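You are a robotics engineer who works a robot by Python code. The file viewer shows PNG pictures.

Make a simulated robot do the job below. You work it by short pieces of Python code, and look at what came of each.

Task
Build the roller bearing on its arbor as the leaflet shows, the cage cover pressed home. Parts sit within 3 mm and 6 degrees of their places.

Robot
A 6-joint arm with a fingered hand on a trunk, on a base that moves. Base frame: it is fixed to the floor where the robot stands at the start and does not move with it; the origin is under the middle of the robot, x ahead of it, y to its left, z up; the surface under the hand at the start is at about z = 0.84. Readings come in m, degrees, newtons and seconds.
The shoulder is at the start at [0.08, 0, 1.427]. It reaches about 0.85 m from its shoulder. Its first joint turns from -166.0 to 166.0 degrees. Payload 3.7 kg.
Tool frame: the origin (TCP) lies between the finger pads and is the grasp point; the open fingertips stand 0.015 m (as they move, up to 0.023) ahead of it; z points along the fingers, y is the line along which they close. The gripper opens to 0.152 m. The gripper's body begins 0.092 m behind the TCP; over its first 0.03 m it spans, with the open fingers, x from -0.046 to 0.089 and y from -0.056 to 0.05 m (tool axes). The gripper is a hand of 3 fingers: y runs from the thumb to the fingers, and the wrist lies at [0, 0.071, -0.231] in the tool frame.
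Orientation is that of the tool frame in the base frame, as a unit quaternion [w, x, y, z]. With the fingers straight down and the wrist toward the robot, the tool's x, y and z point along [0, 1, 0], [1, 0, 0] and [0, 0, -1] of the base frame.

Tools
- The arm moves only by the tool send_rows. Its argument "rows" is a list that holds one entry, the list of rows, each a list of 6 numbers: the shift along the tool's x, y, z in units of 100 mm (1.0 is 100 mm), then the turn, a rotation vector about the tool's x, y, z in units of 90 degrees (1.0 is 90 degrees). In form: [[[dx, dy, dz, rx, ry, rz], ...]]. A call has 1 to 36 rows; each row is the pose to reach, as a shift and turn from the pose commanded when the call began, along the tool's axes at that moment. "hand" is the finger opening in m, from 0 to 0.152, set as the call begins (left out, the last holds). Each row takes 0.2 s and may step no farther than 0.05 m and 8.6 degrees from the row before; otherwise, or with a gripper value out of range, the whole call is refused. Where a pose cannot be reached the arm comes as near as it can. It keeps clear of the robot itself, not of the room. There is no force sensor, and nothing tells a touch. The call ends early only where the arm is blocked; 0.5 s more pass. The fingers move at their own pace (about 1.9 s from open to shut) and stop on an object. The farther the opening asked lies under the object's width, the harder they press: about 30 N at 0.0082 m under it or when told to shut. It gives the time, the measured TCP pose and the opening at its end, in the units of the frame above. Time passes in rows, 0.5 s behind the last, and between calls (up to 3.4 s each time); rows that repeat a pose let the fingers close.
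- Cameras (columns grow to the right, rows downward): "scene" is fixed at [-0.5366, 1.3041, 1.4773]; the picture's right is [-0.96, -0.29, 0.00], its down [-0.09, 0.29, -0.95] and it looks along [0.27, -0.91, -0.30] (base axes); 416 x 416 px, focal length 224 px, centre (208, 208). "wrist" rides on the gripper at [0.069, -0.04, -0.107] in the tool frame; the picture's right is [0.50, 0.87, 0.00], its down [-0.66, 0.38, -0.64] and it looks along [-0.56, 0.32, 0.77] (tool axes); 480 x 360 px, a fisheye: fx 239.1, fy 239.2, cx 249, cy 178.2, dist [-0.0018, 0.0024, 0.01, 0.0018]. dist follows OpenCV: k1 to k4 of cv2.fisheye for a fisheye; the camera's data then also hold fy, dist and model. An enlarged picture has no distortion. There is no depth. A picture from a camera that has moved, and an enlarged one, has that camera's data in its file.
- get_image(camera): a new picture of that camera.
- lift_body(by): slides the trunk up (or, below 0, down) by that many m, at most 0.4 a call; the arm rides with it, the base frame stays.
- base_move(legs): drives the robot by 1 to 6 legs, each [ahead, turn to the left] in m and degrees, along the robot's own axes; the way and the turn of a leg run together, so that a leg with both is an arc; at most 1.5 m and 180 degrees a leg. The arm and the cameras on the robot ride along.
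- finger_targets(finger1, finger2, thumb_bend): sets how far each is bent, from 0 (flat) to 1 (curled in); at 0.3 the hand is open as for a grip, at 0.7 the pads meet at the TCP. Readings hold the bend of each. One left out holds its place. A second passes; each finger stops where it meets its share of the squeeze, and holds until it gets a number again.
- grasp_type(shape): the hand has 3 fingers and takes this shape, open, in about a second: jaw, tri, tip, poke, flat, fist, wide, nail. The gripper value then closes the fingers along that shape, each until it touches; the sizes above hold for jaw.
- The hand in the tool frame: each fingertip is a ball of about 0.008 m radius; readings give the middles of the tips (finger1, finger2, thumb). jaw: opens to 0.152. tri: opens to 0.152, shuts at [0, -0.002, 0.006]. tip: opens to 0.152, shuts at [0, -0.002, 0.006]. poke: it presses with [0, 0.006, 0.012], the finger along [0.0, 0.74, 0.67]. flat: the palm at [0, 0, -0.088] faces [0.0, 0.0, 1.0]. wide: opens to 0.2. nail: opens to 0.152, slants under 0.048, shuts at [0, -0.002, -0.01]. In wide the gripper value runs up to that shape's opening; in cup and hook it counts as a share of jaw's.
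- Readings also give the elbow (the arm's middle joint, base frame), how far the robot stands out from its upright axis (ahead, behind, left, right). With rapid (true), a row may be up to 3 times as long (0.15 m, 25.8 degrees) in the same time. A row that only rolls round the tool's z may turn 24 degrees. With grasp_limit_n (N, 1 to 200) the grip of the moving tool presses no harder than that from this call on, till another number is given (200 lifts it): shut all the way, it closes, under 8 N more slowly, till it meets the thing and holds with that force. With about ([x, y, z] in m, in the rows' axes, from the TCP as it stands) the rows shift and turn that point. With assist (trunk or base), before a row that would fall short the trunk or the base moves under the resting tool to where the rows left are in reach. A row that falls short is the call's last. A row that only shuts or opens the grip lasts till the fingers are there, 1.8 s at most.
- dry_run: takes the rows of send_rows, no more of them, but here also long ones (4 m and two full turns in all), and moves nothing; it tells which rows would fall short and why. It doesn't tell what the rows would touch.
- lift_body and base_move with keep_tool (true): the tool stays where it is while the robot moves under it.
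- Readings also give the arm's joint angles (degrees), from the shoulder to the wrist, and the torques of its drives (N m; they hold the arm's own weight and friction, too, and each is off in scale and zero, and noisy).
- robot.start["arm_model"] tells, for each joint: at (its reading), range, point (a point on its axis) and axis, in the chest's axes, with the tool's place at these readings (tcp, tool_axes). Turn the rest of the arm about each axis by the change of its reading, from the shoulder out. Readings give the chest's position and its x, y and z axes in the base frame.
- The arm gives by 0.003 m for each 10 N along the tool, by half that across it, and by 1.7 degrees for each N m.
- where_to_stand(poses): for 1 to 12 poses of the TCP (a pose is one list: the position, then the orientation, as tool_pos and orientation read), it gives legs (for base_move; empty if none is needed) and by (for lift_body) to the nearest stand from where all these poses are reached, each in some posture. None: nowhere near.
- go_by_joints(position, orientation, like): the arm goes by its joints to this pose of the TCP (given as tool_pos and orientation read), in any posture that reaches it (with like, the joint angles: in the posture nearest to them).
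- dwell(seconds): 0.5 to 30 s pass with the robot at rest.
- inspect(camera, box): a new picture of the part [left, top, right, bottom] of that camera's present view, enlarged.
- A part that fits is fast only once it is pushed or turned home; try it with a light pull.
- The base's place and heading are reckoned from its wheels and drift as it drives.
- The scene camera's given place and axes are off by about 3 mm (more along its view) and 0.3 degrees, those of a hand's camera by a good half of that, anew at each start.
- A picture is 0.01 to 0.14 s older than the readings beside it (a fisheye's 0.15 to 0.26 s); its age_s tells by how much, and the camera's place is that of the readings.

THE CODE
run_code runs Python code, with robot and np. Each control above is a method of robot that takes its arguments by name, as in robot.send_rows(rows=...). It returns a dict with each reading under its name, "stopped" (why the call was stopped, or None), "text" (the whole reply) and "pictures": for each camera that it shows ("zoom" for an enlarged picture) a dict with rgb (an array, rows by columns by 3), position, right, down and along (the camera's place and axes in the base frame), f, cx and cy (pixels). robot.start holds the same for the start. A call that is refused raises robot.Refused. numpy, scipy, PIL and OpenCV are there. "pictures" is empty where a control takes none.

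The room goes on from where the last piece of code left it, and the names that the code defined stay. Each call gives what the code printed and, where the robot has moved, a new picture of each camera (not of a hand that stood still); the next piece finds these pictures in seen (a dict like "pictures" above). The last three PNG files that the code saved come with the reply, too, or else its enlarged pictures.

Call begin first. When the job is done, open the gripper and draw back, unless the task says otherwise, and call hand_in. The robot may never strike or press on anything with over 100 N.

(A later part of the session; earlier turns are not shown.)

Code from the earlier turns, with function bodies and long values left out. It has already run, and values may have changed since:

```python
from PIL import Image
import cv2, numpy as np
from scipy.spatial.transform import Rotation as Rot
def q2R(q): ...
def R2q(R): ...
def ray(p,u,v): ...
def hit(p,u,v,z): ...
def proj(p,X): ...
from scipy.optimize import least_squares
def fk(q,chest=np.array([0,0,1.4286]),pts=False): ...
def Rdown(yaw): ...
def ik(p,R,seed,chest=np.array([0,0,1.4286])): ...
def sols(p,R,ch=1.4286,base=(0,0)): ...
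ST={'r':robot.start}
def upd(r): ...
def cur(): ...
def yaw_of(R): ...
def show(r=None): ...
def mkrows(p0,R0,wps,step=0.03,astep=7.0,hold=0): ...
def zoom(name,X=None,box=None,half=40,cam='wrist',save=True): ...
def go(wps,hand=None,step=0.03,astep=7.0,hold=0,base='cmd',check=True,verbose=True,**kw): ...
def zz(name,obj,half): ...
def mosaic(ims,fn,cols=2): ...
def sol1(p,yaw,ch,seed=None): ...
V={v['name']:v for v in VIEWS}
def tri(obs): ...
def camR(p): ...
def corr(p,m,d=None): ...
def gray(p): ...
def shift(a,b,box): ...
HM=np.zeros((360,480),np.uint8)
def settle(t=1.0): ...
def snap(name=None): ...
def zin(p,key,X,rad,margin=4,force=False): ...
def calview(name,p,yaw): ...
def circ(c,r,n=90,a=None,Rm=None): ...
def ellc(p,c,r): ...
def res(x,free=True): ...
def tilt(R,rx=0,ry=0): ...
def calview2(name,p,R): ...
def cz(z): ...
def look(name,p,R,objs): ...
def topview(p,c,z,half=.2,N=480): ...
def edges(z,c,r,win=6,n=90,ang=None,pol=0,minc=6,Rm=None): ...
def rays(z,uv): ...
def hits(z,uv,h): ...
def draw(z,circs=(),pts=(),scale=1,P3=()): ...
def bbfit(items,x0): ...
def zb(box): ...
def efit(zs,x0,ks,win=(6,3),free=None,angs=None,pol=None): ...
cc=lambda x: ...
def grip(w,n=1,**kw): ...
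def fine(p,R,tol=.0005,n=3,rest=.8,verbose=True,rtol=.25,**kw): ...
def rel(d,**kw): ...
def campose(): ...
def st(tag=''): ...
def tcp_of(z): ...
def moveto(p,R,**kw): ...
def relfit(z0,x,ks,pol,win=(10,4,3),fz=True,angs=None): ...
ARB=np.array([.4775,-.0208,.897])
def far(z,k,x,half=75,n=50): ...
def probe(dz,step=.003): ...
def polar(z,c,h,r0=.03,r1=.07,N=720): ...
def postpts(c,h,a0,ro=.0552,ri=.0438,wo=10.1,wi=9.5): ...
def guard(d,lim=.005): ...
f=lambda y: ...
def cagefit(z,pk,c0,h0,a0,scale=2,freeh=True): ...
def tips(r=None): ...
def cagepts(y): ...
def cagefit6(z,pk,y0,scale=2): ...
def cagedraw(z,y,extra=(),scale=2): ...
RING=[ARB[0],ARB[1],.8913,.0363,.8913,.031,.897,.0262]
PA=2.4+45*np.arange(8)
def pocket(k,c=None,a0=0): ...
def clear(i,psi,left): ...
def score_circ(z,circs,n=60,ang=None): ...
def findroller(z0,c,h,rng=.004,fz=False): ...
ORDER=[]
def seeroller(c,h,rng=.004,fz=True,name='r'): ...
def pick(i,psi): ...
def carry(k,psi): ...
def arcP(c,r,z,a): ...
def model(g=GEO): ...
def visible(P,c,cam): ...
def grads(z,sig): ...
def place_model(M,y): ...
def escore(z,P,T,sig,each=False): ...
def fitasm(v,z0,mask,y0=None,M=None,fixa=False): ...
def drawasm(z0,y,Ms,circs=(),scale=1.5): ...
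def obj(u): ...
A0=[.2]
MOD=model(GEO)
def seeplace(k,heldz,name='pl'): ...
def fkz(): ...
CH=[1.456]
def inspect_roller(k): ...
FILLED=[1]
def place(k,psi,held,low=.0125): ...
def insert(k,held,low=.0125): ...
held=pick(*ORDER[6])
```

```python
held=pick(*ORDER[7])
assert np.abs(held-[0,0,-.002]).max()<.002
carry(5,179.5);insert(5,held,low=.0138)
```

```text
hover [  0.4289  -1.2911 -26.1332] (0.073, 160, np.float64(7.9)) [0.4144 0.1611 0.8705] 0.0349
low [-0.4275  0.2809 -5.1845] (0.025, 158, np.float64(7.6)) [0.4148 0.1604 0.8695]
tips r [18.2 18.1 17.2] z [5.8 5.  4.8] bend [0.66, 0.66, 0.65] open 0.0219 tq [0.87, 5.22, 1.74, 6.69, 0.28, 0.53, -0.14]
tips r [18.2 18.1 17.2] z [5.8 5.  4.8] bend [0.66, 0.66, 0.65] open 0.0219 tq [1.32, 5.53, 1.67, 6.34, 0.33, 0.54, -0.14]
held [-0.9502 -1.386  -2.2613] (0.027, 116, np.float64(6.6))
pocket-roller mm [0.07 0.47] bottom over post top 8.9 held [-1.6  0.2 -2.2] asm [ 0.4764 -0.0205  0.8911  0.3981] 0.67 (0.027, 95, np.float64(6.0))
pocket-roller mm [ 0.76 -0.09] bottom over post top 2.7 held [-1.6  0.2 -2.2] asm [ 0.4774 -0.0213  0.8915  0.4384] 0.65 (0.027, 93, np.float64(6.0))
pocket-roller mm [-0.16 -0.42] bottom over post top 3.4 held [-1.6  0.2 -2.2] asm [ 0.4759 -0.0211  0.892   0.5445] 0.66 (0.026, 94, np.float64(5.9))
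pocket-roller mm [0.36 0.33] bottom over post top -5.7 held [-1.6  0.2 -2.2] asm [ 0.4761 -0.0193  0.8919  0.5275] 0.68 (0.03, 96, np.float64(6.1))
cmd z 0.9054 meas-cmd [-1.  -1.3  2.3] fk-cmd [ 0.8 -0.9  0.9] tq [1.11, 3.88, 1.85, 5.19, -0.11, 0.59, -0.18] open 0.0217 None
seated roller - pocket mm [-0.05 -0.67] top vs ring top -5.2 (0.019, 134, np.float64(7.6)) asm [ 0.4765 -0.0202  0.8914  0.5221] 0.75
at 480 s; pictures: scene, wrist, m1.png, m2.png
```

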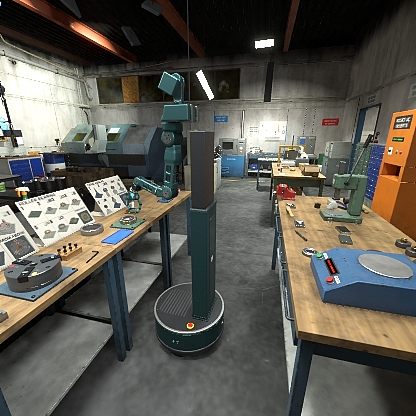

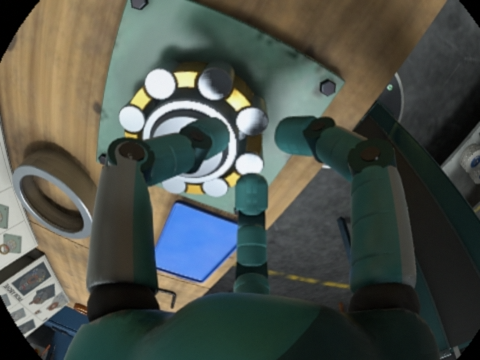

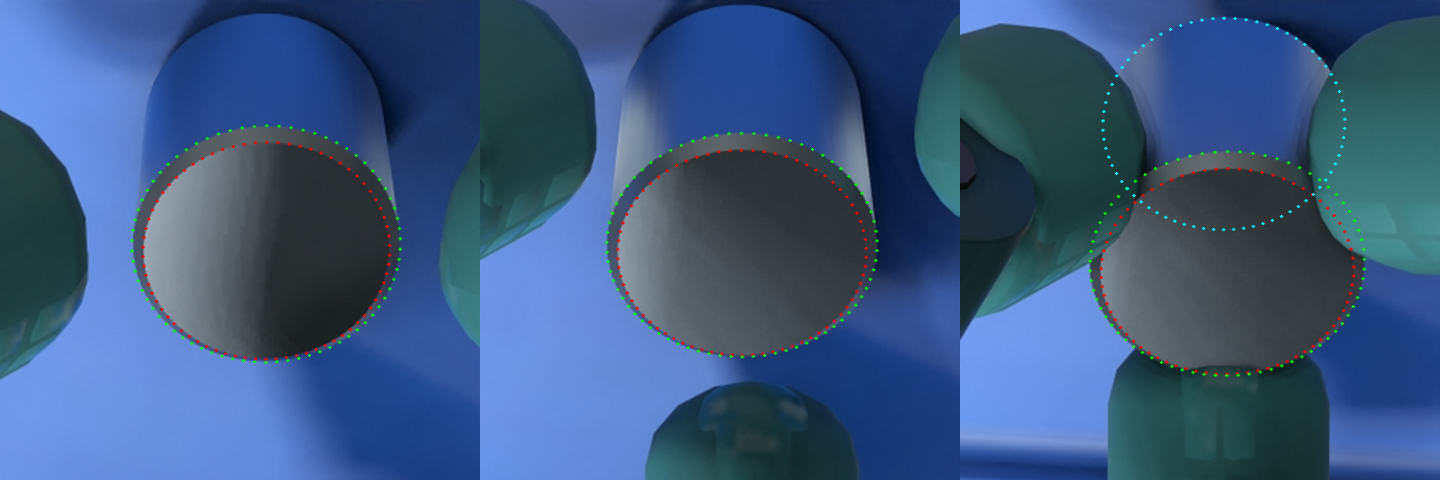

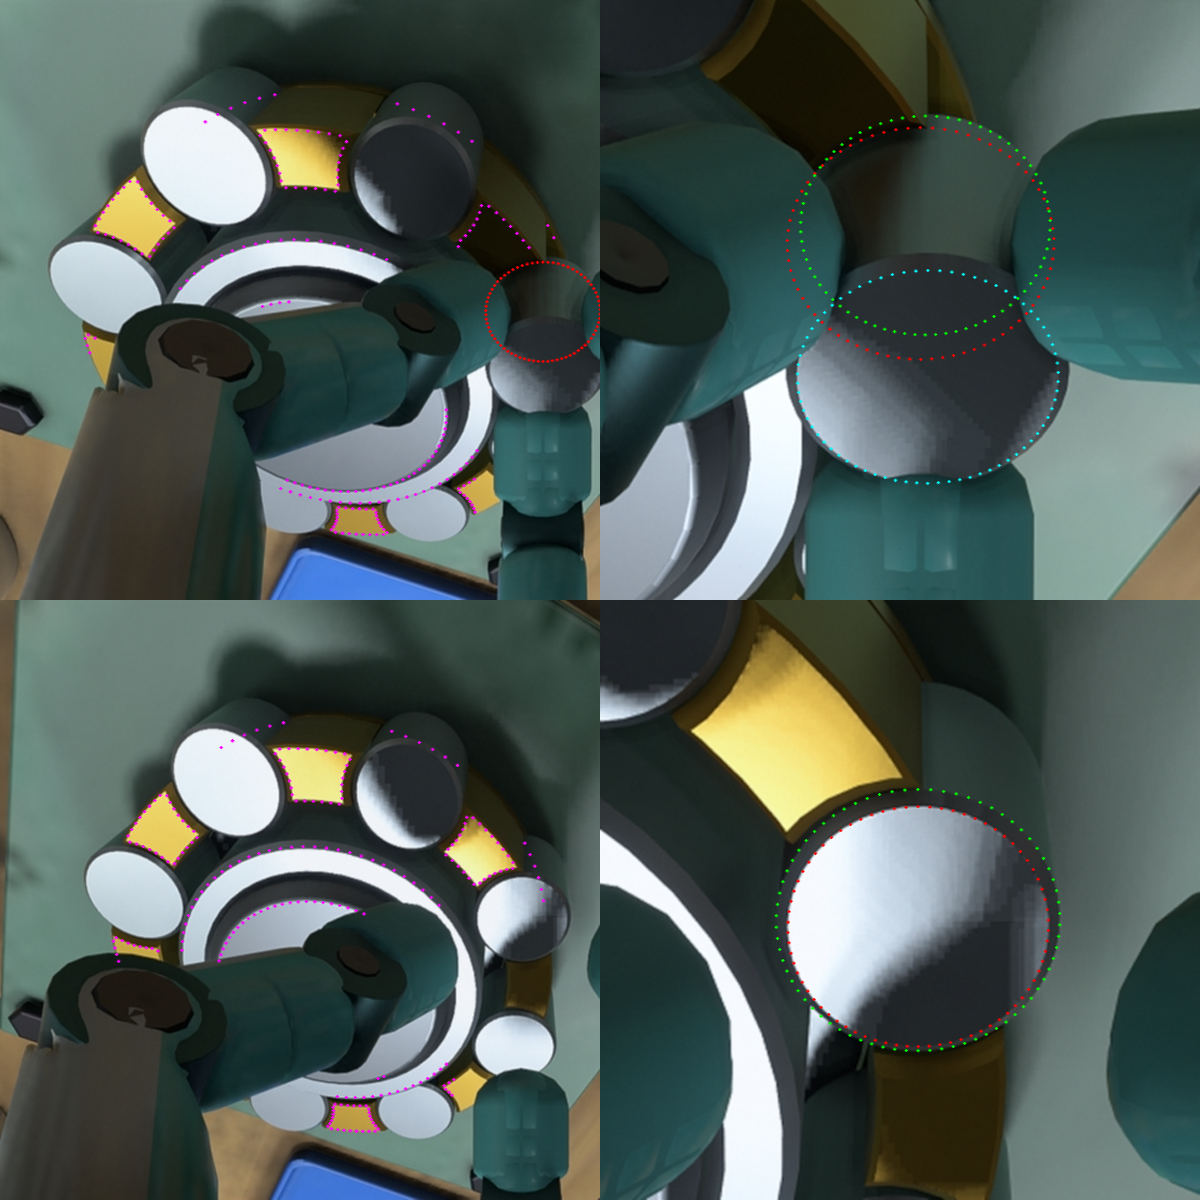

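```python
rel([0,0,.02],verbose=False);grip(.152,n=2)
def survey(name,p,R,h=-.0055):
    v=look(name,p,R,{'cage':(ARB-[0,0,.012],.068)})
    za=v['z']['cage'];y,sc,Ms=fitasm(v,za,HM,M=MOD);print(y,sc);C=[]
    for k in range(8):
        t=pocket(k,y,y[3]);zr=zin(v,'r%d'%k,np.r_[t,.886],.018,force=True)
        x,e,n,s_=findroller(zr,t,y[2]+h,.003,False);d=x[:2]-y[:2]
        print(k,'r %.2f'%(np.linalg.norm(d)*1000),'ang %.1f'%((np.degrees(np.arctan2(d[1],d[0]))-PA[k]+180)%360-180),e,n,s_);C.append((x[:3],.0108))
    Image.fromarray(drawasm(za,y,Ms,C,scale=2)).save('m1.png')
survey('s1',[.468,-.02,.965],tilt(Rdown(205),-12,-28))
```

```text
s1 ['cage'] [-0.0014 -0.0014 -0.0012]
[ 0.4771 -0.0212  0.8909  0.427 ] 0.6817974805379858
0 r 49.64 ang 0.7 0.028 152 7.5
1 r 50.03 ang 0.4 0.028 166 7.9
2 r 49.34 ang 0.3 0.042 167 7.9
3 r 49.91 ang 0.2 0.053 163 7.8
4 r 50.98 ang 0.4 0.026 110 6.8
5 r 50.11 ang 0.5 0.025 131 7.3
6 r 49.81 ang 0.1 0.026 169 7.9
7 r 49.90 ang 0.4 0.024 163 7.9
at 485 s; pictures: scene, wrist, m1.png
```

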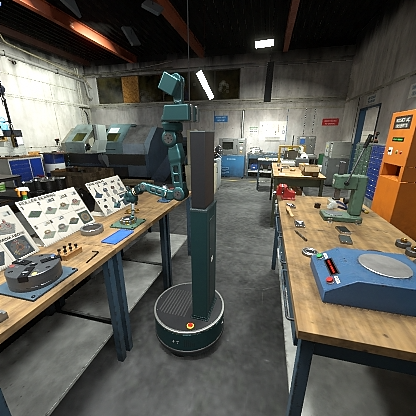

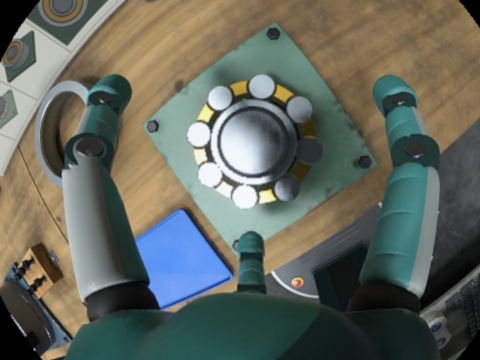

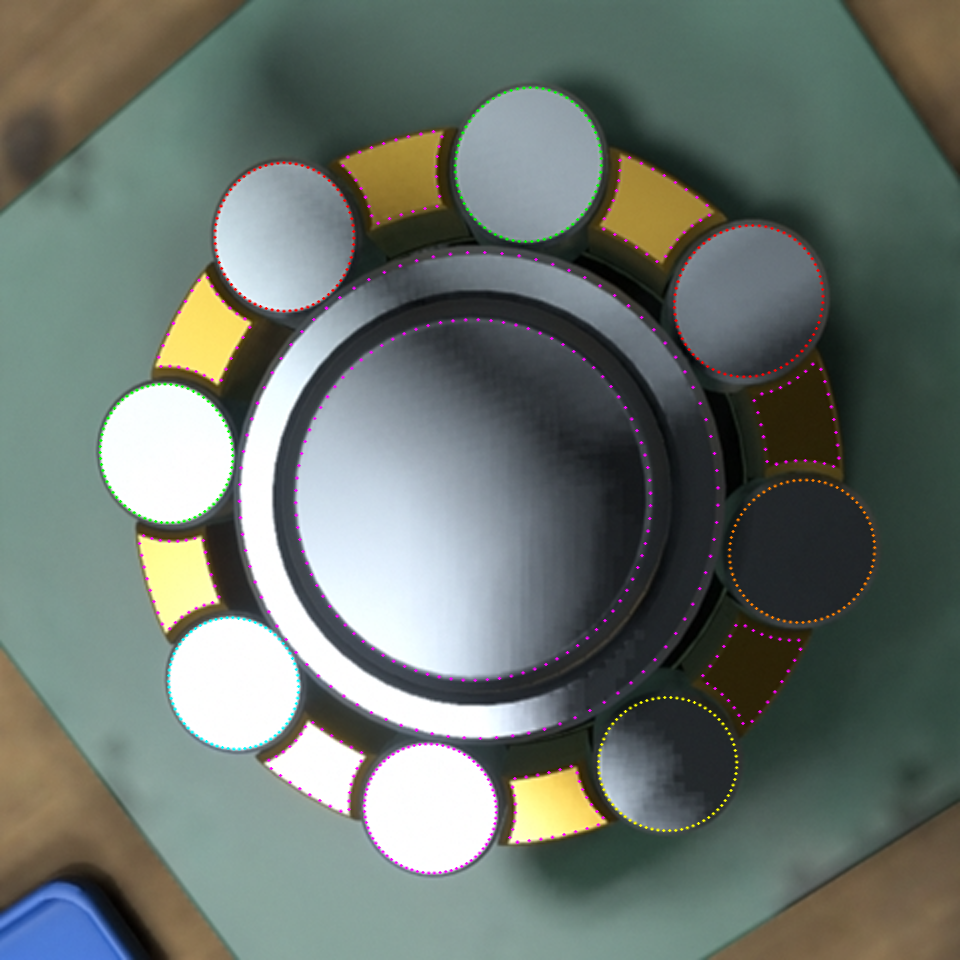

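```python
go([([ARB[0],ARB[1],.94],Rdown(242.8)),([ARB[0],ARB[1],.905],Rdown(242.8))],step=.02,verbose=False,grasp_limit_n=5);settle(.8)
def see4(k=4,mask=None):
    v=snap('n');p=tcp_of(v)[0];za=zin(v,'ring',[ARB[0],ARB[1],.884],.066,force=True)
    y,sc,Ms=fitasm(v,za,HM if mask is None else mask,M=MOD);t=pocket(k,y,y[3]);zr=zin(v,'r',np.r_[t,.884],.024,force=True)
    x,e,n,s_=findroller(zr,t,y[2]-.0053,.0025,False);d=x[:2]-y[:2]
    print('tcp-axis',np.round((p-y[:3])*1000,1),'asm',y,round(sc,2),'roller r %.2f'%(np.linalg.norm(d)*1000),e,n,s_)
    return p,y,[drawasm(za,y,Ms,scale=1.25),draw(cz(zr),cc(x),scale=1.25)]
p,y,ims=see4()
d=guard(y[:2]-p[:2],.004)
rel([d[0],d[1],-.028],step=.007,verbose=False);settle(.7)
r=upd(robot.finger_targets(finger2=.355));settle(.6);tips()
p,y,ims=see4();mosaic(ims,'m1.png',2)
Image.fromarray(zoom('s',ARB,half=14,cam='scene')['rgb']).save('m2.png')
```

```text
tcp-axis [ 0.7 -0.2 13.1] asm [ 0.4772 -0.0211  0.8914  0.3804] 0.61 roller r 50.18 0.033 139 6.7
tips r [83.8 81.8 83.8] z [6.7 5.6 6.2] bend [0.3, 0.31, 0.3] open 0.1315 tq [0.92, 7.09, 1.88, 5.52, 0.4, 0.24, -0.12]
tcp-axis [  0.2   0.2 -14.5] asm [ 0.4773 -0.0214  0.8918  0.4321] 0.59 roller r 50.10 0.089 137 6.8
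at 492 s; pictures: scene, wrist, m1.png, m2.png
```

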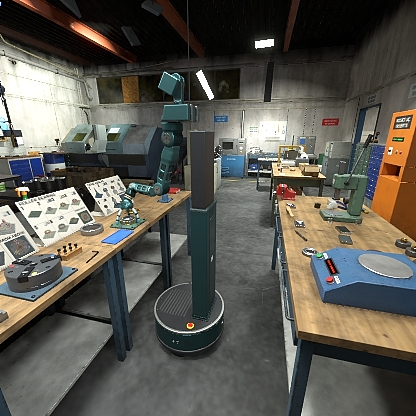

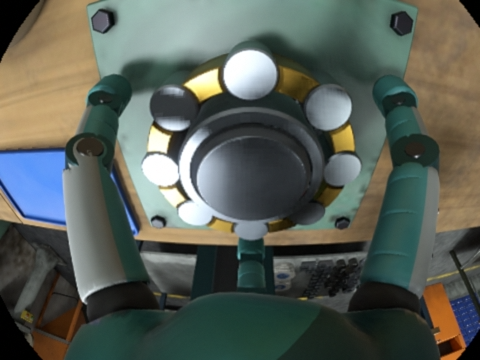

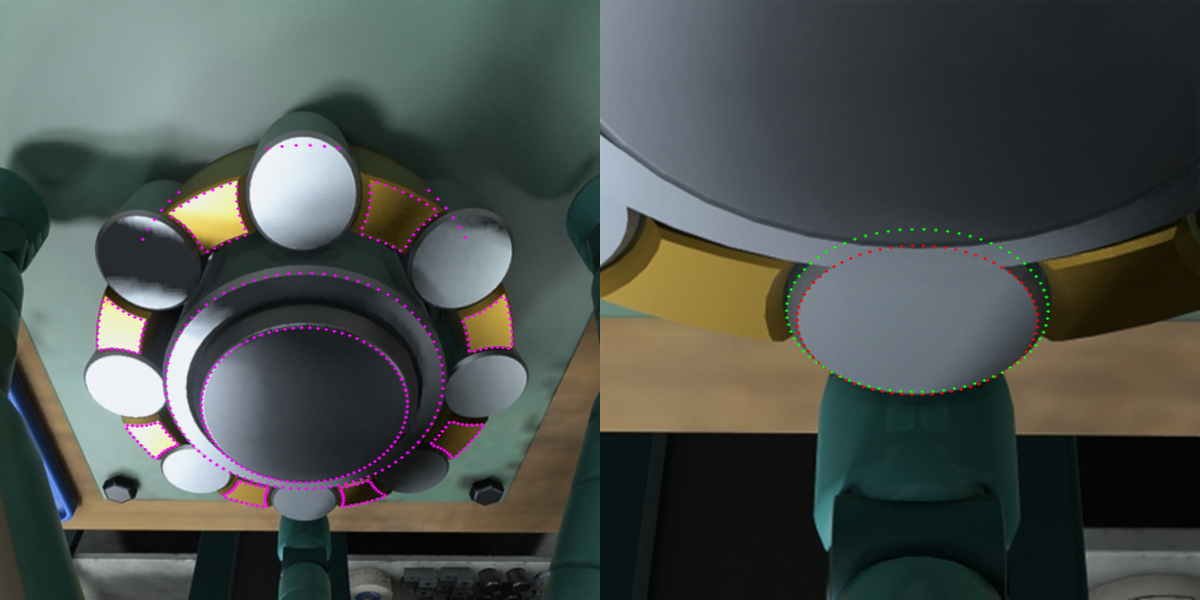

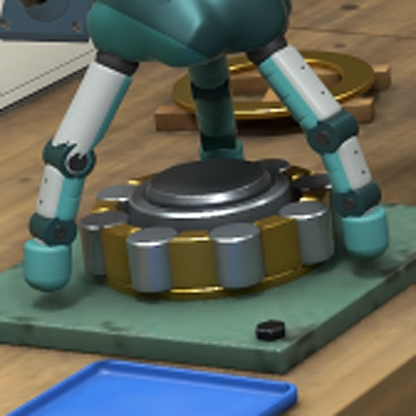

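```python
for i in range(3):
    settle(1.5);tips()
```

```text
tips r [83.8 81.2 83.8] z [6.7 6.  6.2] bend [0.3, 0.32, 0.3] open 0.1315 tq [1.05, 6.63, 1.75, 5.76, 0.4, 0.24, -0.18]
tips r [83.8 81.2 83.8] z [6.7 6.  6.2] bend [0.3, 0.32, 0.3] open 0.1315 tq [1.33, 7.04, 2.04, 5.66, 0.4, 0.22, -0.17]
tips r [83.8 81.2 83.8] z [6.7 6.  6.2] bend [0.3, 0.32, 0.3] open 0.1315 tq [1.01, 6.55, 2.01, 5.45, 0.43, 0.26, -0.16]
at 497 s; pictures: scene, wrist
```

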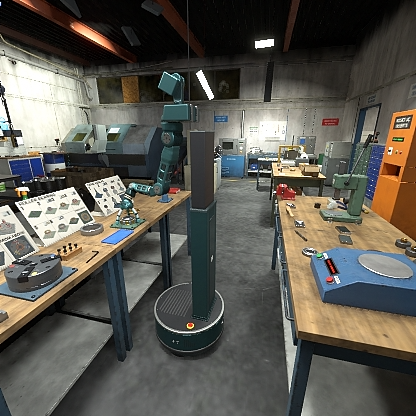

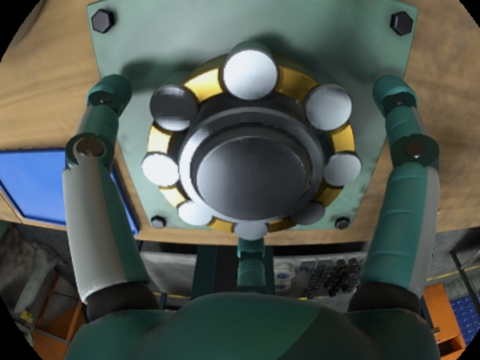

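```python
u=np.array([np.cos(np.radians(2.8)),np.sin(np.radians(2.8)),0])
rel(u*.007,step=.004,verbose=False,grasp_limit_n=15);settle(.7);tips()
p,y,ims=see4()
for i in range(3):
    rel(u*.001,verbose=False,check=False);settle(.7);p,y,ims=see4()
tips();mosaic(ims,'m1.png',2)
Image.fromarray(zoom('s',ARB,half=14,cam='scene')['rgb']).save('m2.png')
```

```text
tips r [83.8 75.1 83.8] z [6.7 6.7 6.2] bend [0.3, 0.35, 0.3] open 0.1311 tq [0.91, 6.84, 2.02, 5.67, 0.46, 0.25, -0.14]
tcp-axis [  7.    0.4 -14.7] asm [ 0.4773 -0.0218  0.8907  0.5604] 0.55 roller r 48.42 0.09 114 6.3
tcp-axis [  7.2   0.6 -14.9] asm [ 0.4774 -0.0218  0.8907  0.5233] 0.57 roller r 48.48 0.105 116 6.2
tcp-axis [  8.1   0.3 -14.4] asm [ 0.4767 -0.0224  0.8918  0.5339] 0.56 roller r 48.61 0.096 122 6.2
tcp-axis [  8.3   0.4 -14.5] asm [ 0.4777 -0.0213  0.8907  0.403 ] 0.56 roller r 48.68 0.104 117 6.1
tips r [83.8 76.4 83.8] z [6.7 6.8 6.2] bend [0.3, 0.34, 0.3] open 0.1312 tq [0.73, 8.29, 1.9, 5.86, 0.51, 0.89, -0.33]
at 502 s; pictures: scene, wrist, m1.png, m2.png
```

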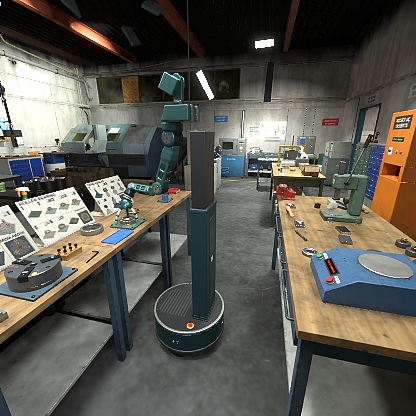

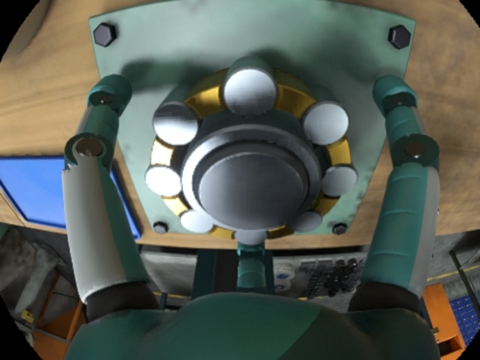

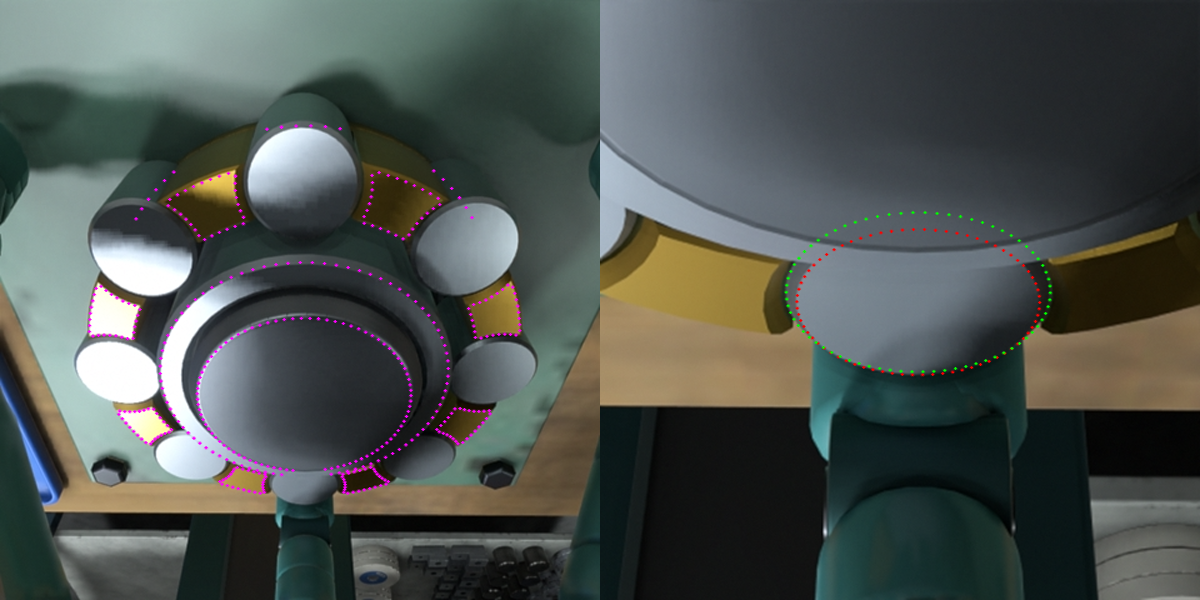

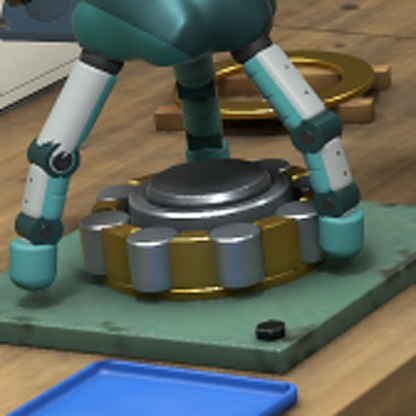

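```python
rel(-u*.012,step=.004,verbose=False);settle(.5);tips()
rel([0,0,.06],step=.015,verbose=False)
r=upd(robot.grasp_type(shape='jaw'));print(r['opening'])
survey('s2',[.468,-.02,.965],tilt(Rdown(205),-12,-28),h=-.006)
```

```text
tips r [83.8 74.8 83.8] z [6.7 5.8 6.2] bend [0.3, 0.35, 0.3] open 0.1311 tq [1.04, 6.67, 1.81, 5.48, 0.43, 0.2, -0.18]
0.1518
s2 ['cage'] [ 0.0001 -0.0007 -0.001 ]
[ 0.4769 -0.0201  0.8896  0.4892] 0.6806440994228444
0 r 49.80 ang 0.7 0.052 152 7.4
1 r 50.17 ang 0.4 0.056 162 7.9
2 r 49.44 ang 0.4 0.06 157 8.0
3 r 49.97 ang 0.2 0.064 153 7.7
4 r 49.23 ang 0.6 0.033 108 6.6
5 r 50.17 ang 0.6 0.03 119 7.1
6 r 49.89 ang 0.3 0.028 168 7.9
7 r 50.03 ang 0.5 0.03 166 7.9
at 509 s; pictures: scene, wrist, m1.png
```

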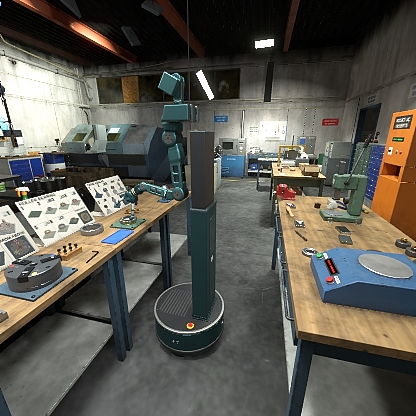

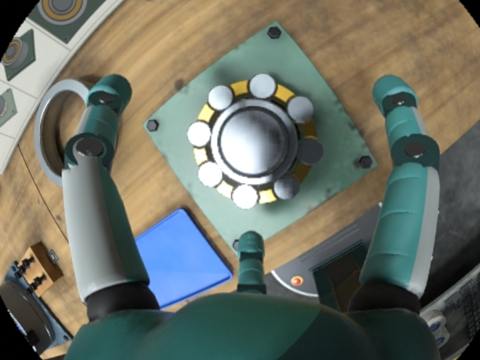

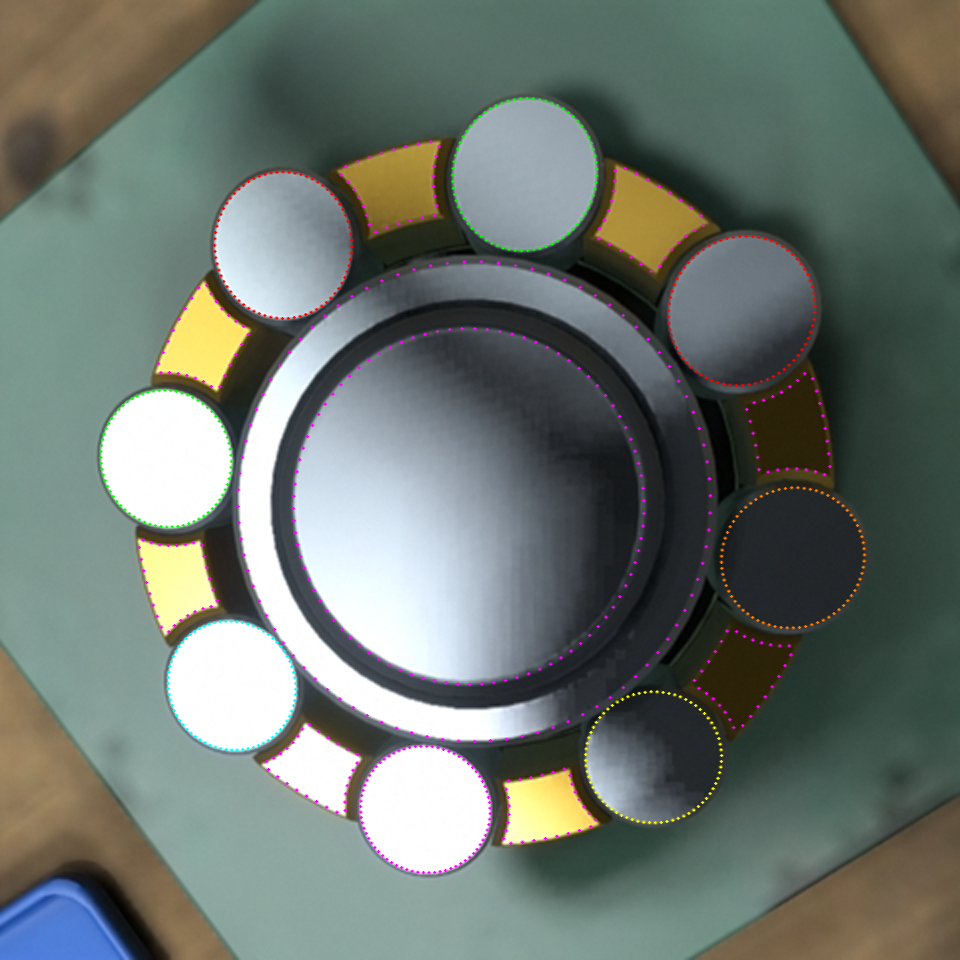

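```python
go(([.54,-.14,1.07],Rdown(200)),verbose=False)
r=upd(robot.lift_body(by=-0.12));r=settle(.6);show()
ST['cmd']=(ST['cmd'][0]+[0,0,-0.12],ST['cmd'][1]);print((cur()[0]-ST['cmd'][0])*1000);CH[0]=r['chest position'][2]
v=look('c3',[.605,-.27,.91],Rdown(190),{'cover':([.612,-.2675,.858],.078)})
z0=v['z']['cover'];COV=[.6121,-.2675,.859,.0545,.859,.0385]
x,e,n=relfit(z0,COV,[0,1],{},win=(8,4,2.5));print(x,e,n)
x2,e,n=efit([cz(V[k]['z']['cover']) for k in('c1','c2','c3')],x,[0,1],win=(5,3));print(x2,e,n)
mosaic([draw(cz(z0),cc(x),scale=1.5),topview(cz(z0),x[:2],.854,half=.09,N=720)],'m1.png',2)
Image.fromarray(zoom('s',[.612,-.2675,.858],half=12,cam='scene')['rgb']).save('m2.png')
```

```text
t 513.4 pos [0.5391, -0.1414, 0.95] yaw -160.2 z [ 0.0016 -0.0012 -1.    ] open 0.1518 q [22.7, 28.7, 0.0, 97.5, 25.8, -93.9, 146.9] chest 1.3379 stopped None
[-0.9 -1.4 -0. ]
c3 ['cover'] [-0.0011 -0.0013  0.0011]
[ 0.6125 -0.267   0.859   0.0545  0.859   0.0385] 0.301 178
[ 0.6123 -0.2673  0.8593  0.0541  0.8593  0.0387] 0.22505883508038005 491
at 516 s; pictures: scene, wrist, m1.png, m2.png
```

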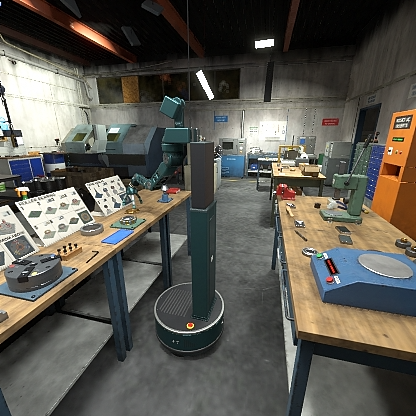

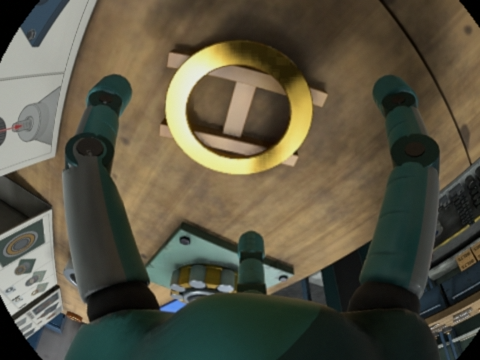

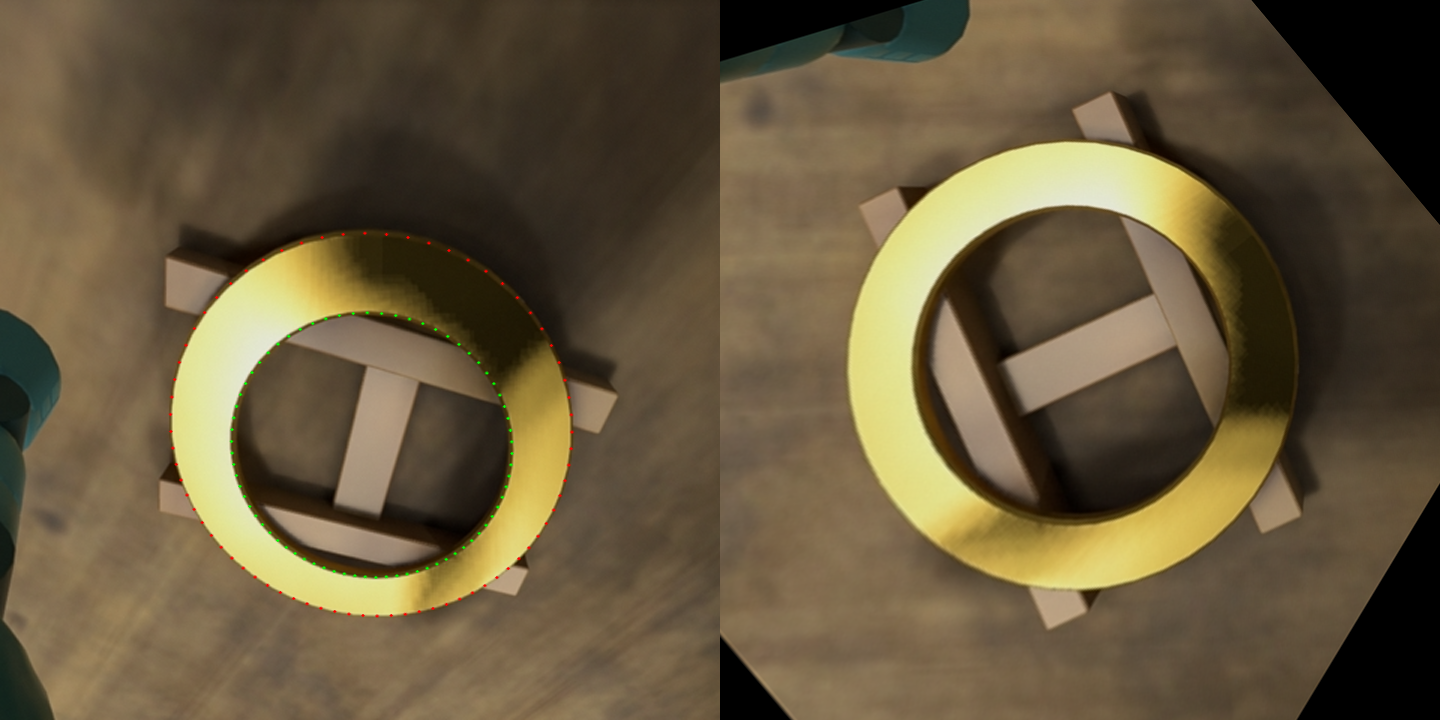

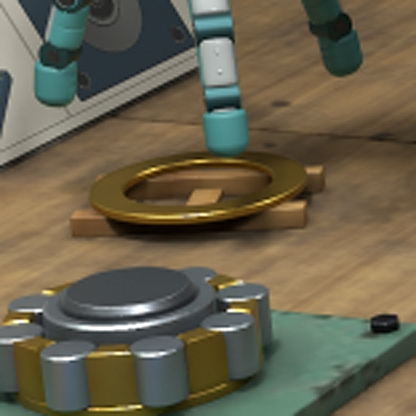

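```python
print(hit(cz(v),55,155,.8405),hit(cz(v),85,30,.8405))
for ch in(1.338,1.30,1.27):
    print(ch,sol1([.6016,-.2728,.861],207,ch),sol1([.6016,-.2728,.93],207,ch),sol1([.466,-.026,.93],205.3,ch),sol1([.466,-.026,.89],205.3,ch),sol1([.628,.175,.87],215,ch),sol1([.477,-.021,.95],210,ch))
```

```text
[ 0.7499 -0.0988  0.8405] [ 0.7553 -0.2489  0.8405]
1.338 [34, 54, 26, 38, -64, 107] [34, 51, 49, 35, -80, 119] [10, 13, 119, 22, -97, 154] [10, 9, 114, 22, -89, 151] [-15, 40, 59, 14, -61, 158] [10, 16, 118, 25, -101, 153]
1.3 [34, 51, 42, 36, -74, 115] [34, 52, 55, 34, -86, 123] [10, 17, 123, 22, -104, 157] [10, 12, 119, 22, -96, 154] [-15, 40, 66, 13, -68, 160] [10, 21, 122, 25, -108, 156]
1.27 [34, 51, 49, 35, -80, 119] [34, 53, 59, 34, -90, 126] [10, 20, 126, 23, -110, 160] [10, 16, 122, 22, -102, 157] [-15, 41, 70, 13, -74, 161] [10, 25, 124, 27, -113, 159]
at 516 s; pictures: none, as the robot has not moved
```

```python
go(([.60,-.27,.94],Rdown(200)),verbose=False,grasp_limit_n=22)
r=upd(robot.lift_body(by=-0.03));ST['cmd']=(ST['cmd'][0]+[0,0,-0.03],ST['cmd'][1]);CH[0]=r['chest position'][2]
r=upd(robot.finger_targets(finger1=.42,finger2=.42,thumb_bend=.30))
CV=np.array([.6123,-.2673]);th=np.radians(27);dl=.015*np.array([np.cos(th),np.sin(th)])
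go((np.r_[CV-dl,.89],Rdown(207)),step=.015);settle(.9);tips()
COV=[CV[0],CV[1],.8593,.0541,.8593,.0387]
def seecover(x0,name='cv',win=(8,4,2.5),fz=True):
    v=snap(name);p=tcp_of(v)[0];z0=zin(v,'c',x0[:3],.064,force=True)
    x,e,n=relfit(z0,x0,[0,1],{},win=win,fz=fz);print('cover-tcp',np.round((x[:3]-p)*1000,1),x[:3],e,n);return x,p,z0
x,p,z0=seecover(COV);d=guard(x[:2]-dl-p[:2],.005)
rel([d[0],d[1],(x[2]-p[2])+.003+.006],step=.006,verbose=False);settle(.8)
x,p,z0=seecover(COV);print(dl)
Image.fromarray(draw(cz(z0),cc(x),scale=1.5)).save('m1.png')
Image.fromarray(zoom('s',[.612,-.2675,.858],half=12,cam='scene')['rgb']).save('m2.png')
```

```text
t 520.1 pos [0.6003, -0.2743, 0.8908] yaw -153.2 z [ 0. -0. -1.] open 0.1132 q [33.8, 50.6, 0.0, 47.5, 34.8, -78.2, 118.1] chest 1.3077 stopped None
   meas-cmd mm [ 1.4 -0.2  0.8] deg [-0.    0.   -0.18]
tips r [61.8 61.7 86.2] z [6.3 6.2 5.5] bend [0.42, 0.42, 0.3] open 0.1134 tq [1.07, 12.7, 1.59, 5.9, 0.37, 0.44, -0.17]
cover-tcp [ 12.    7.5 -32.6] [ 0.6122 -0.2673  0.8583] 0.072 168
cover-tcp [14.1  8.1 -9.2] [ 0.6127 -0.2672  0.8591] 0.055 163
[0.0134 0.0068]
at 523 s; pictures: scene, wrist, m1.png, m2.png
```

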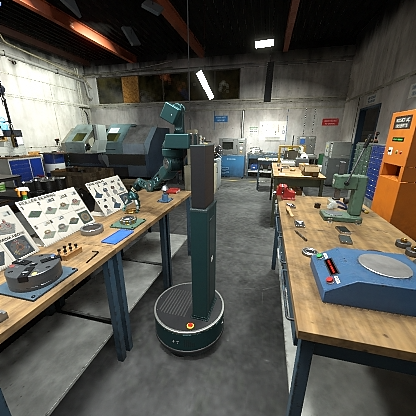

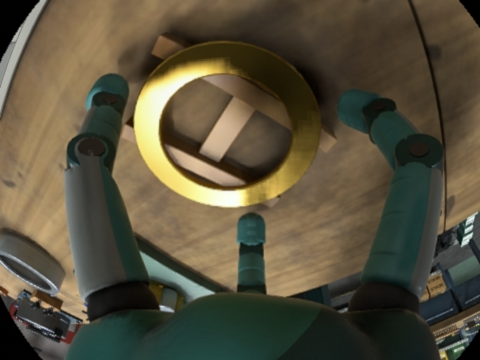

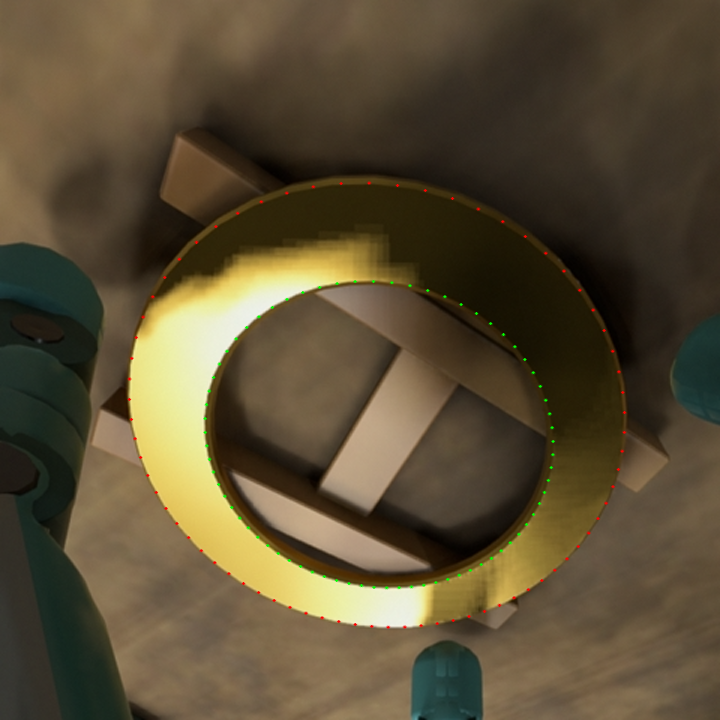

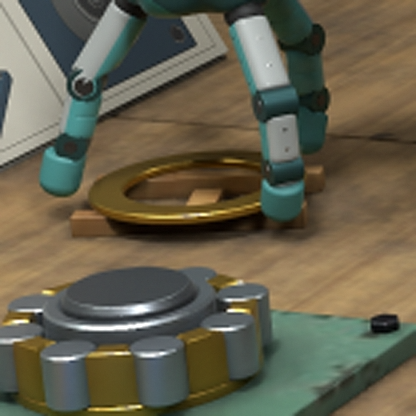

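```python
rel([.0005,.001,-.0062],step=.003,verbose=False);settle(.7)
x,p,z0=seecover(COV)
r=upd(robot.finger_targets(finger1=.455,finger2=.455,thumb_bend=.342));settle(.5);tips()
r=upd(robot.finger_targets(finger1=.497,finger2=.497,thumb_bend=.372));settle(.8);tips()
x,p,z0=seecover(x,win=(14,6,2.5))
rel([0,0,.012],step=.003,verbose=False);settle(.8);tips()
x[2::2]+=.012
x,p,z0=seecover(x,win=(16,6,2.5))
Image.fromarray(draw(cz(z0),cc(x),scale=1.5)).save('m1.png')
Image.fromarray(zoom('s',[.612,-.2675,.858],half=12,cam='scene')['rgb']).save('m2.png')
```

```text
cover-tcp [13.6  6.7 -3.2] [ 0.6119 -0.2681  0.8572] 0.102 162
tips r [56.6 56.6 79.7] z [5.5 5.6 7.9] bend [0.45, 0.45, 0.35] open 0.1026 tq [1.02, 12.6, 1.91, 5.79, 0.29, 0.37, -0.18]
tips r [52.8 53.2 76.9] z [6.  5.9 6.2] bend [0.47, 0.46, 0.36] open 0.0978 tq [1.05, 11.66, 1.69, 5.45, 0.14, 0.38, -0.17]
cover-tcp [12.7  6.  -3.6] [ 0.6134 -0.2683  0.8578] 0.102 150
tips r [52.8 52.7 76.9] z [6.  6.  6.2] bend [0.47, 0.46, 0.36] open 0.0976 tq [0.8, 13.8, 1.96, 6.41, 0.51, 0.49, -0.18]
cover-tcp [12.4  5.7 -4.1] [ 0.6107 -0.2691  0.8689] 0.254 169
at 530 s; pictures: scene, wrist, m1.png, m2.png
```

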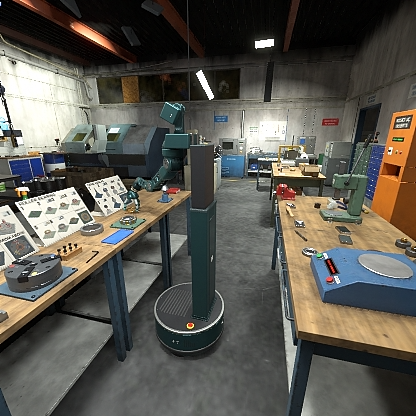

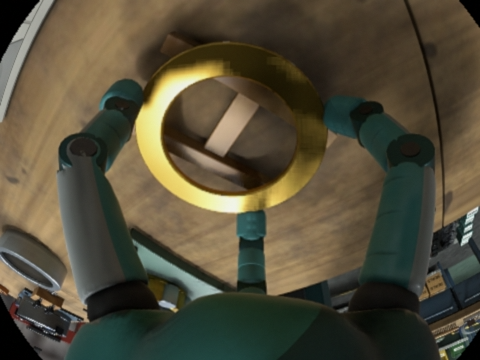

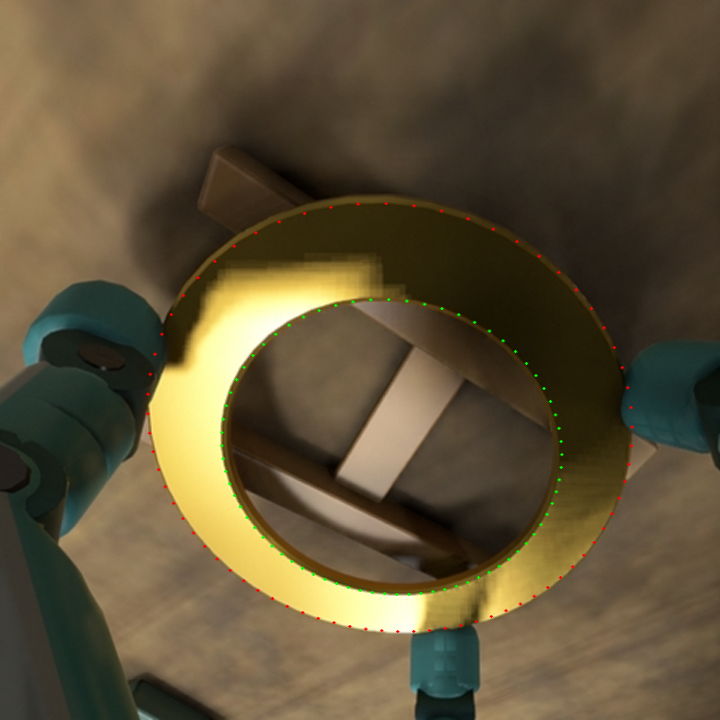

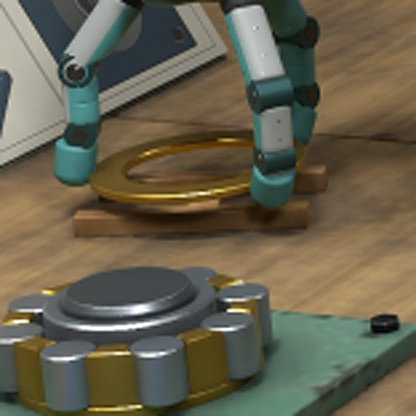

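```python
def tiltfit(z0,c,circs,t0=(0,0),win=(8,4,2.5),angs=None):
    """circs: (dz, r) in the part's own frame; returns centre, tilt (deg about base x, y)"""
    z=cz(z0);y=np.r_[c,t0];o=np.array(z['position'])
    RM=lambda y:Rot.from_rotvec(np.radians([y[3],y[4],0])).as_matrix()
    for w in win:
        Rm=RM(y);E=[rays(z,edges(z,y[:3]+Rm[:,2]*dz,r,w,n=120,Rm=Rm,ang=None if angs is None else angs[i])) for i,(dz,r) in enumerate(circs)]
        def f(y):
            Rm=RM(y);n=Rm[:,2];out=[]
            for (dz,r),d in zip(circs,E):
                cc_=y[:3]+n*dz;P=o+d*(((cc_-o)@n)/(d@n))[:,None];out.append((np.linalg.norm(P-cc_,axis=1)-r)*1000)
            return np.concatenate(out)
        s=least_squares(f,y,x_scale=[1e-3]*3+[1,1],loss='soft_l1',f_scale=.1);y=s.x
    return y,round(float(np.median(np.abs(s.fun))),3),[(y[:3]+RM(y)[:,2]*dz,r,RM(y)) for dz,r in circs]
CC=[(0,.0541),(0,.0387)]
print('on stand',tiltfit(V['c3']['z']['cover'],[.6123,-.2673,.8593],CC)[:2])
y,e,C=tiltfit(z0,x[:3],CC);print(y,e,(y[:3]-p)*1000)
Image.fromarray(draw(cz(z0),C,scale=2)).save('m1.png')
```

```text
on stand (array([ 0.6126, -0.267 ,  0.8593, -0.129 ,  0.3001]), 0.03)
[ 0.611  -0.2685  0.8683 -0.7     1.6891] 0.071 [12.7342  6.204  -4.6644]
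at 530 s; pictures: m1.png
```

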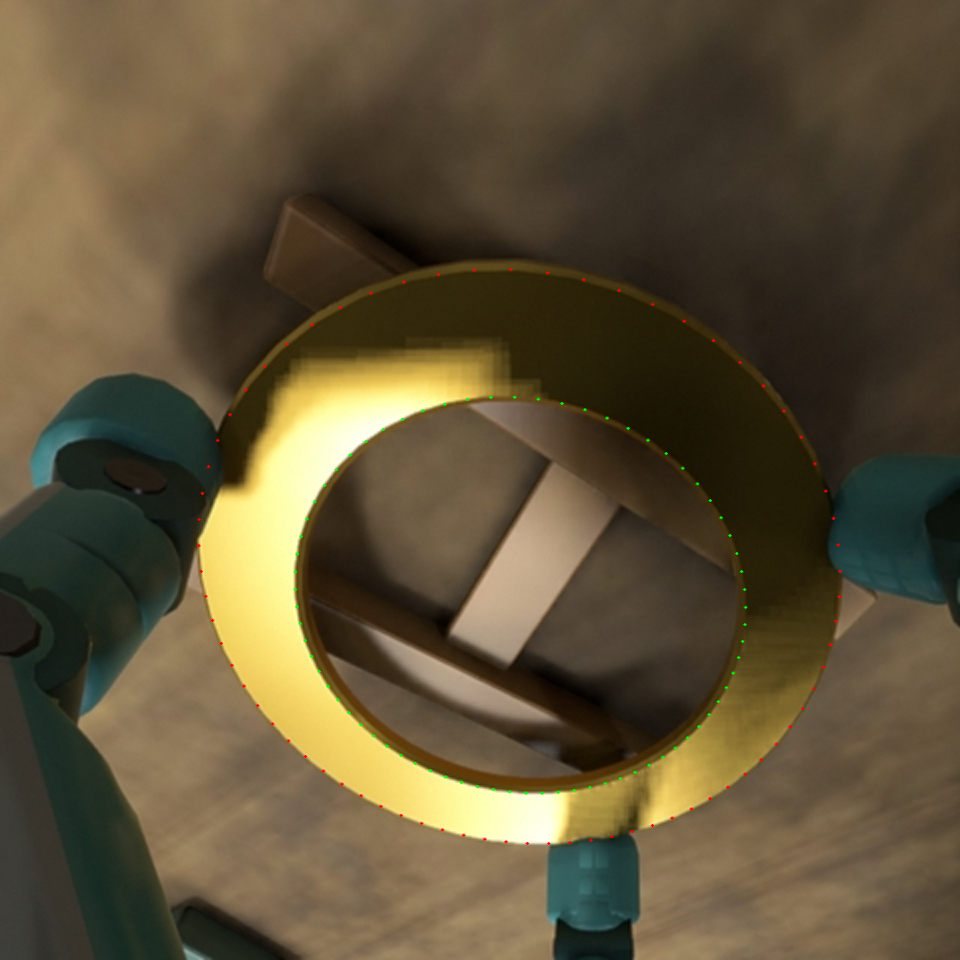

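```python
def seecov(rel0,t0,name='cv',win=(6,3,2.5)):
    v=snap(name);p=tcp_of(v)[0];z0=zin(v,'c',p+rel0,.064,force=True)
    y,e,C=tiltfit(z0,p+rel0,CC,t0,win);print('cover-tcp',np.round((y[:3]-p)*1000,2),'tilt',np.round(y[3:],2),e);return y,p,z0,C,v
hc=y[:3]-p;tc=y[3:]
settle(4);y,p,z0,C,v=seecov(hc,tc);tips()
rel([0,0,.015],step=.004,verbose=False);settle(1);y,p,z0,C,v=seecov(hc,tc);tips()
```

```text
cover-tcp [12.73  6.24 -4.69] tilt [-0.69  1.76] 0.08
tips r [52.8 52.7 76.9] z [6.  6.  6.2] bend [0.47, 0.46, 0.36] open 0.0976 tq [1.23, 13.58, 1.94, 6.67, 0.51, 0.5, -0.16]
cover-tcp [12.72  6.28 -4.72] tilt [-0.77  1.73] 0.071
tips r [52.8 52.7 76.9] z [6.  6.  6.2] bend [0.47, 0.46, 0.36] open 0.0976 tq [1.17, 13.49, 1.65, 6.49, 0.52, 0.55, -0.16]
at 536 s; pictures: scene, wrist, 1169_zoom.png, 1174_zoom.png
```

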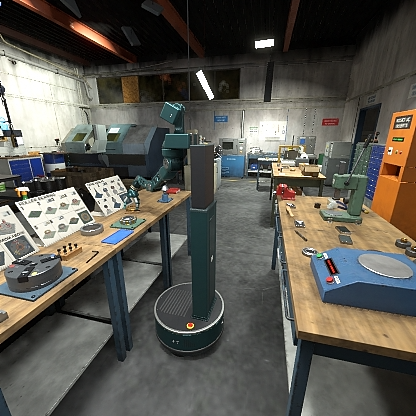

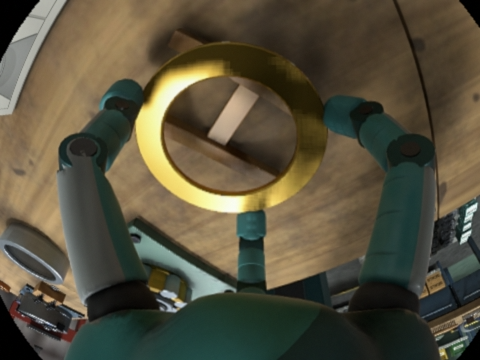

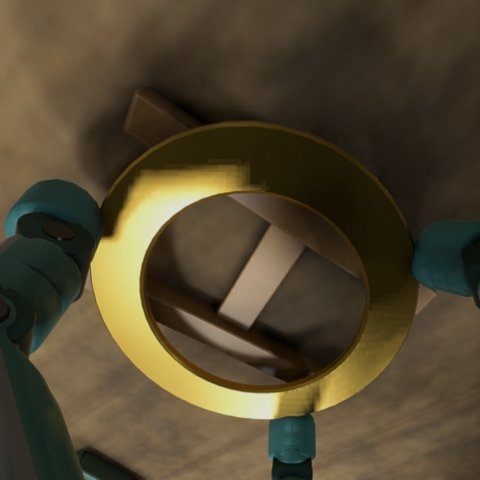

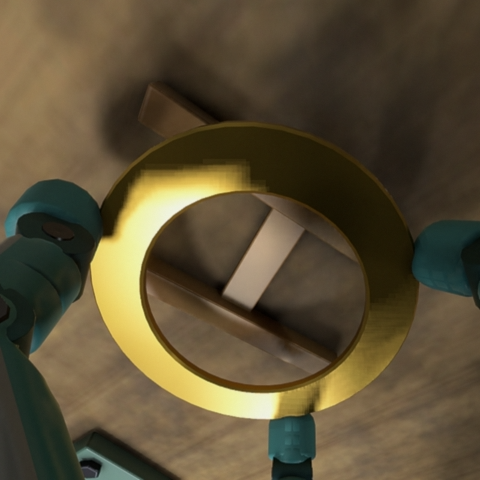

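```python
Q=Rot.from_euler('z',-1.6,degrees=True).as_matrix()@Rot.from_rotvec(np.radians([.7,-1.6,0])).as_matrix()
Rc=Q@Rdown(207);hc=Q@(y[:3]-p);print(hc)
T=np.r_[ARB[:2],.94]-hc
go([(np.r_[ST['cmd'][0][:2],.945],ST['cmd'][1]),(T,Rc),(T-[0,0,.03],Rc)],step=.015);settle(1);tips()
y,p,z0,C,v=seecov(hc,(0,0))
def seering(v,name='a'):
    za=zin(v,name,[ARB[0],ARB[1],.894],.042,force=True)
    return za
za=seering(v)
xr,e,n=relfit(za,RING,[0,2],{},win=(8,4,2.5));print(xr[:3],e,n,'axis-cover',np.round((xr[:3]-y[:3])*1000,2))
mosaic([draw(cz(z0),C+cc(xr),scale=1.5),draw(cz(za),C+cc(xr),scale=1.5)],'m1.png',2)
```

```text
[ 0.013   0.006  -0.0043]
t 541.6 pos [0.4652, -0.0281, 0.9157] yaw -154.3 z [ 0.0235  0.0112 -0.9997] open 0.0975 q [11.1, 13.2, 0.0, 121.8, 23.7, -98.9, 154.6] chest 1.3081 stopped None
   meas-cmd mm [ 0.7 -1.3  1.4] deg [-0.02  0.27  0.34]
tips r [51.8 52.7 76.9] z [6.  6.  6.2] bend [0.47, 0.47, 0.36] open 0.0975 tq [1.22, 6.72, 1.83, 5.51, 0.19, 0.98, -0.18]
cover-tcp [13.23  6.37 -4.46] tilt [-0.35  0.5 ] 0.097
[ 0.476  -0.02    0.8914] 0.125 137 axis-cover [ -2.17   1.99 -21.  ]
at 543 s; pictures: scene, wrist, m1.png
```

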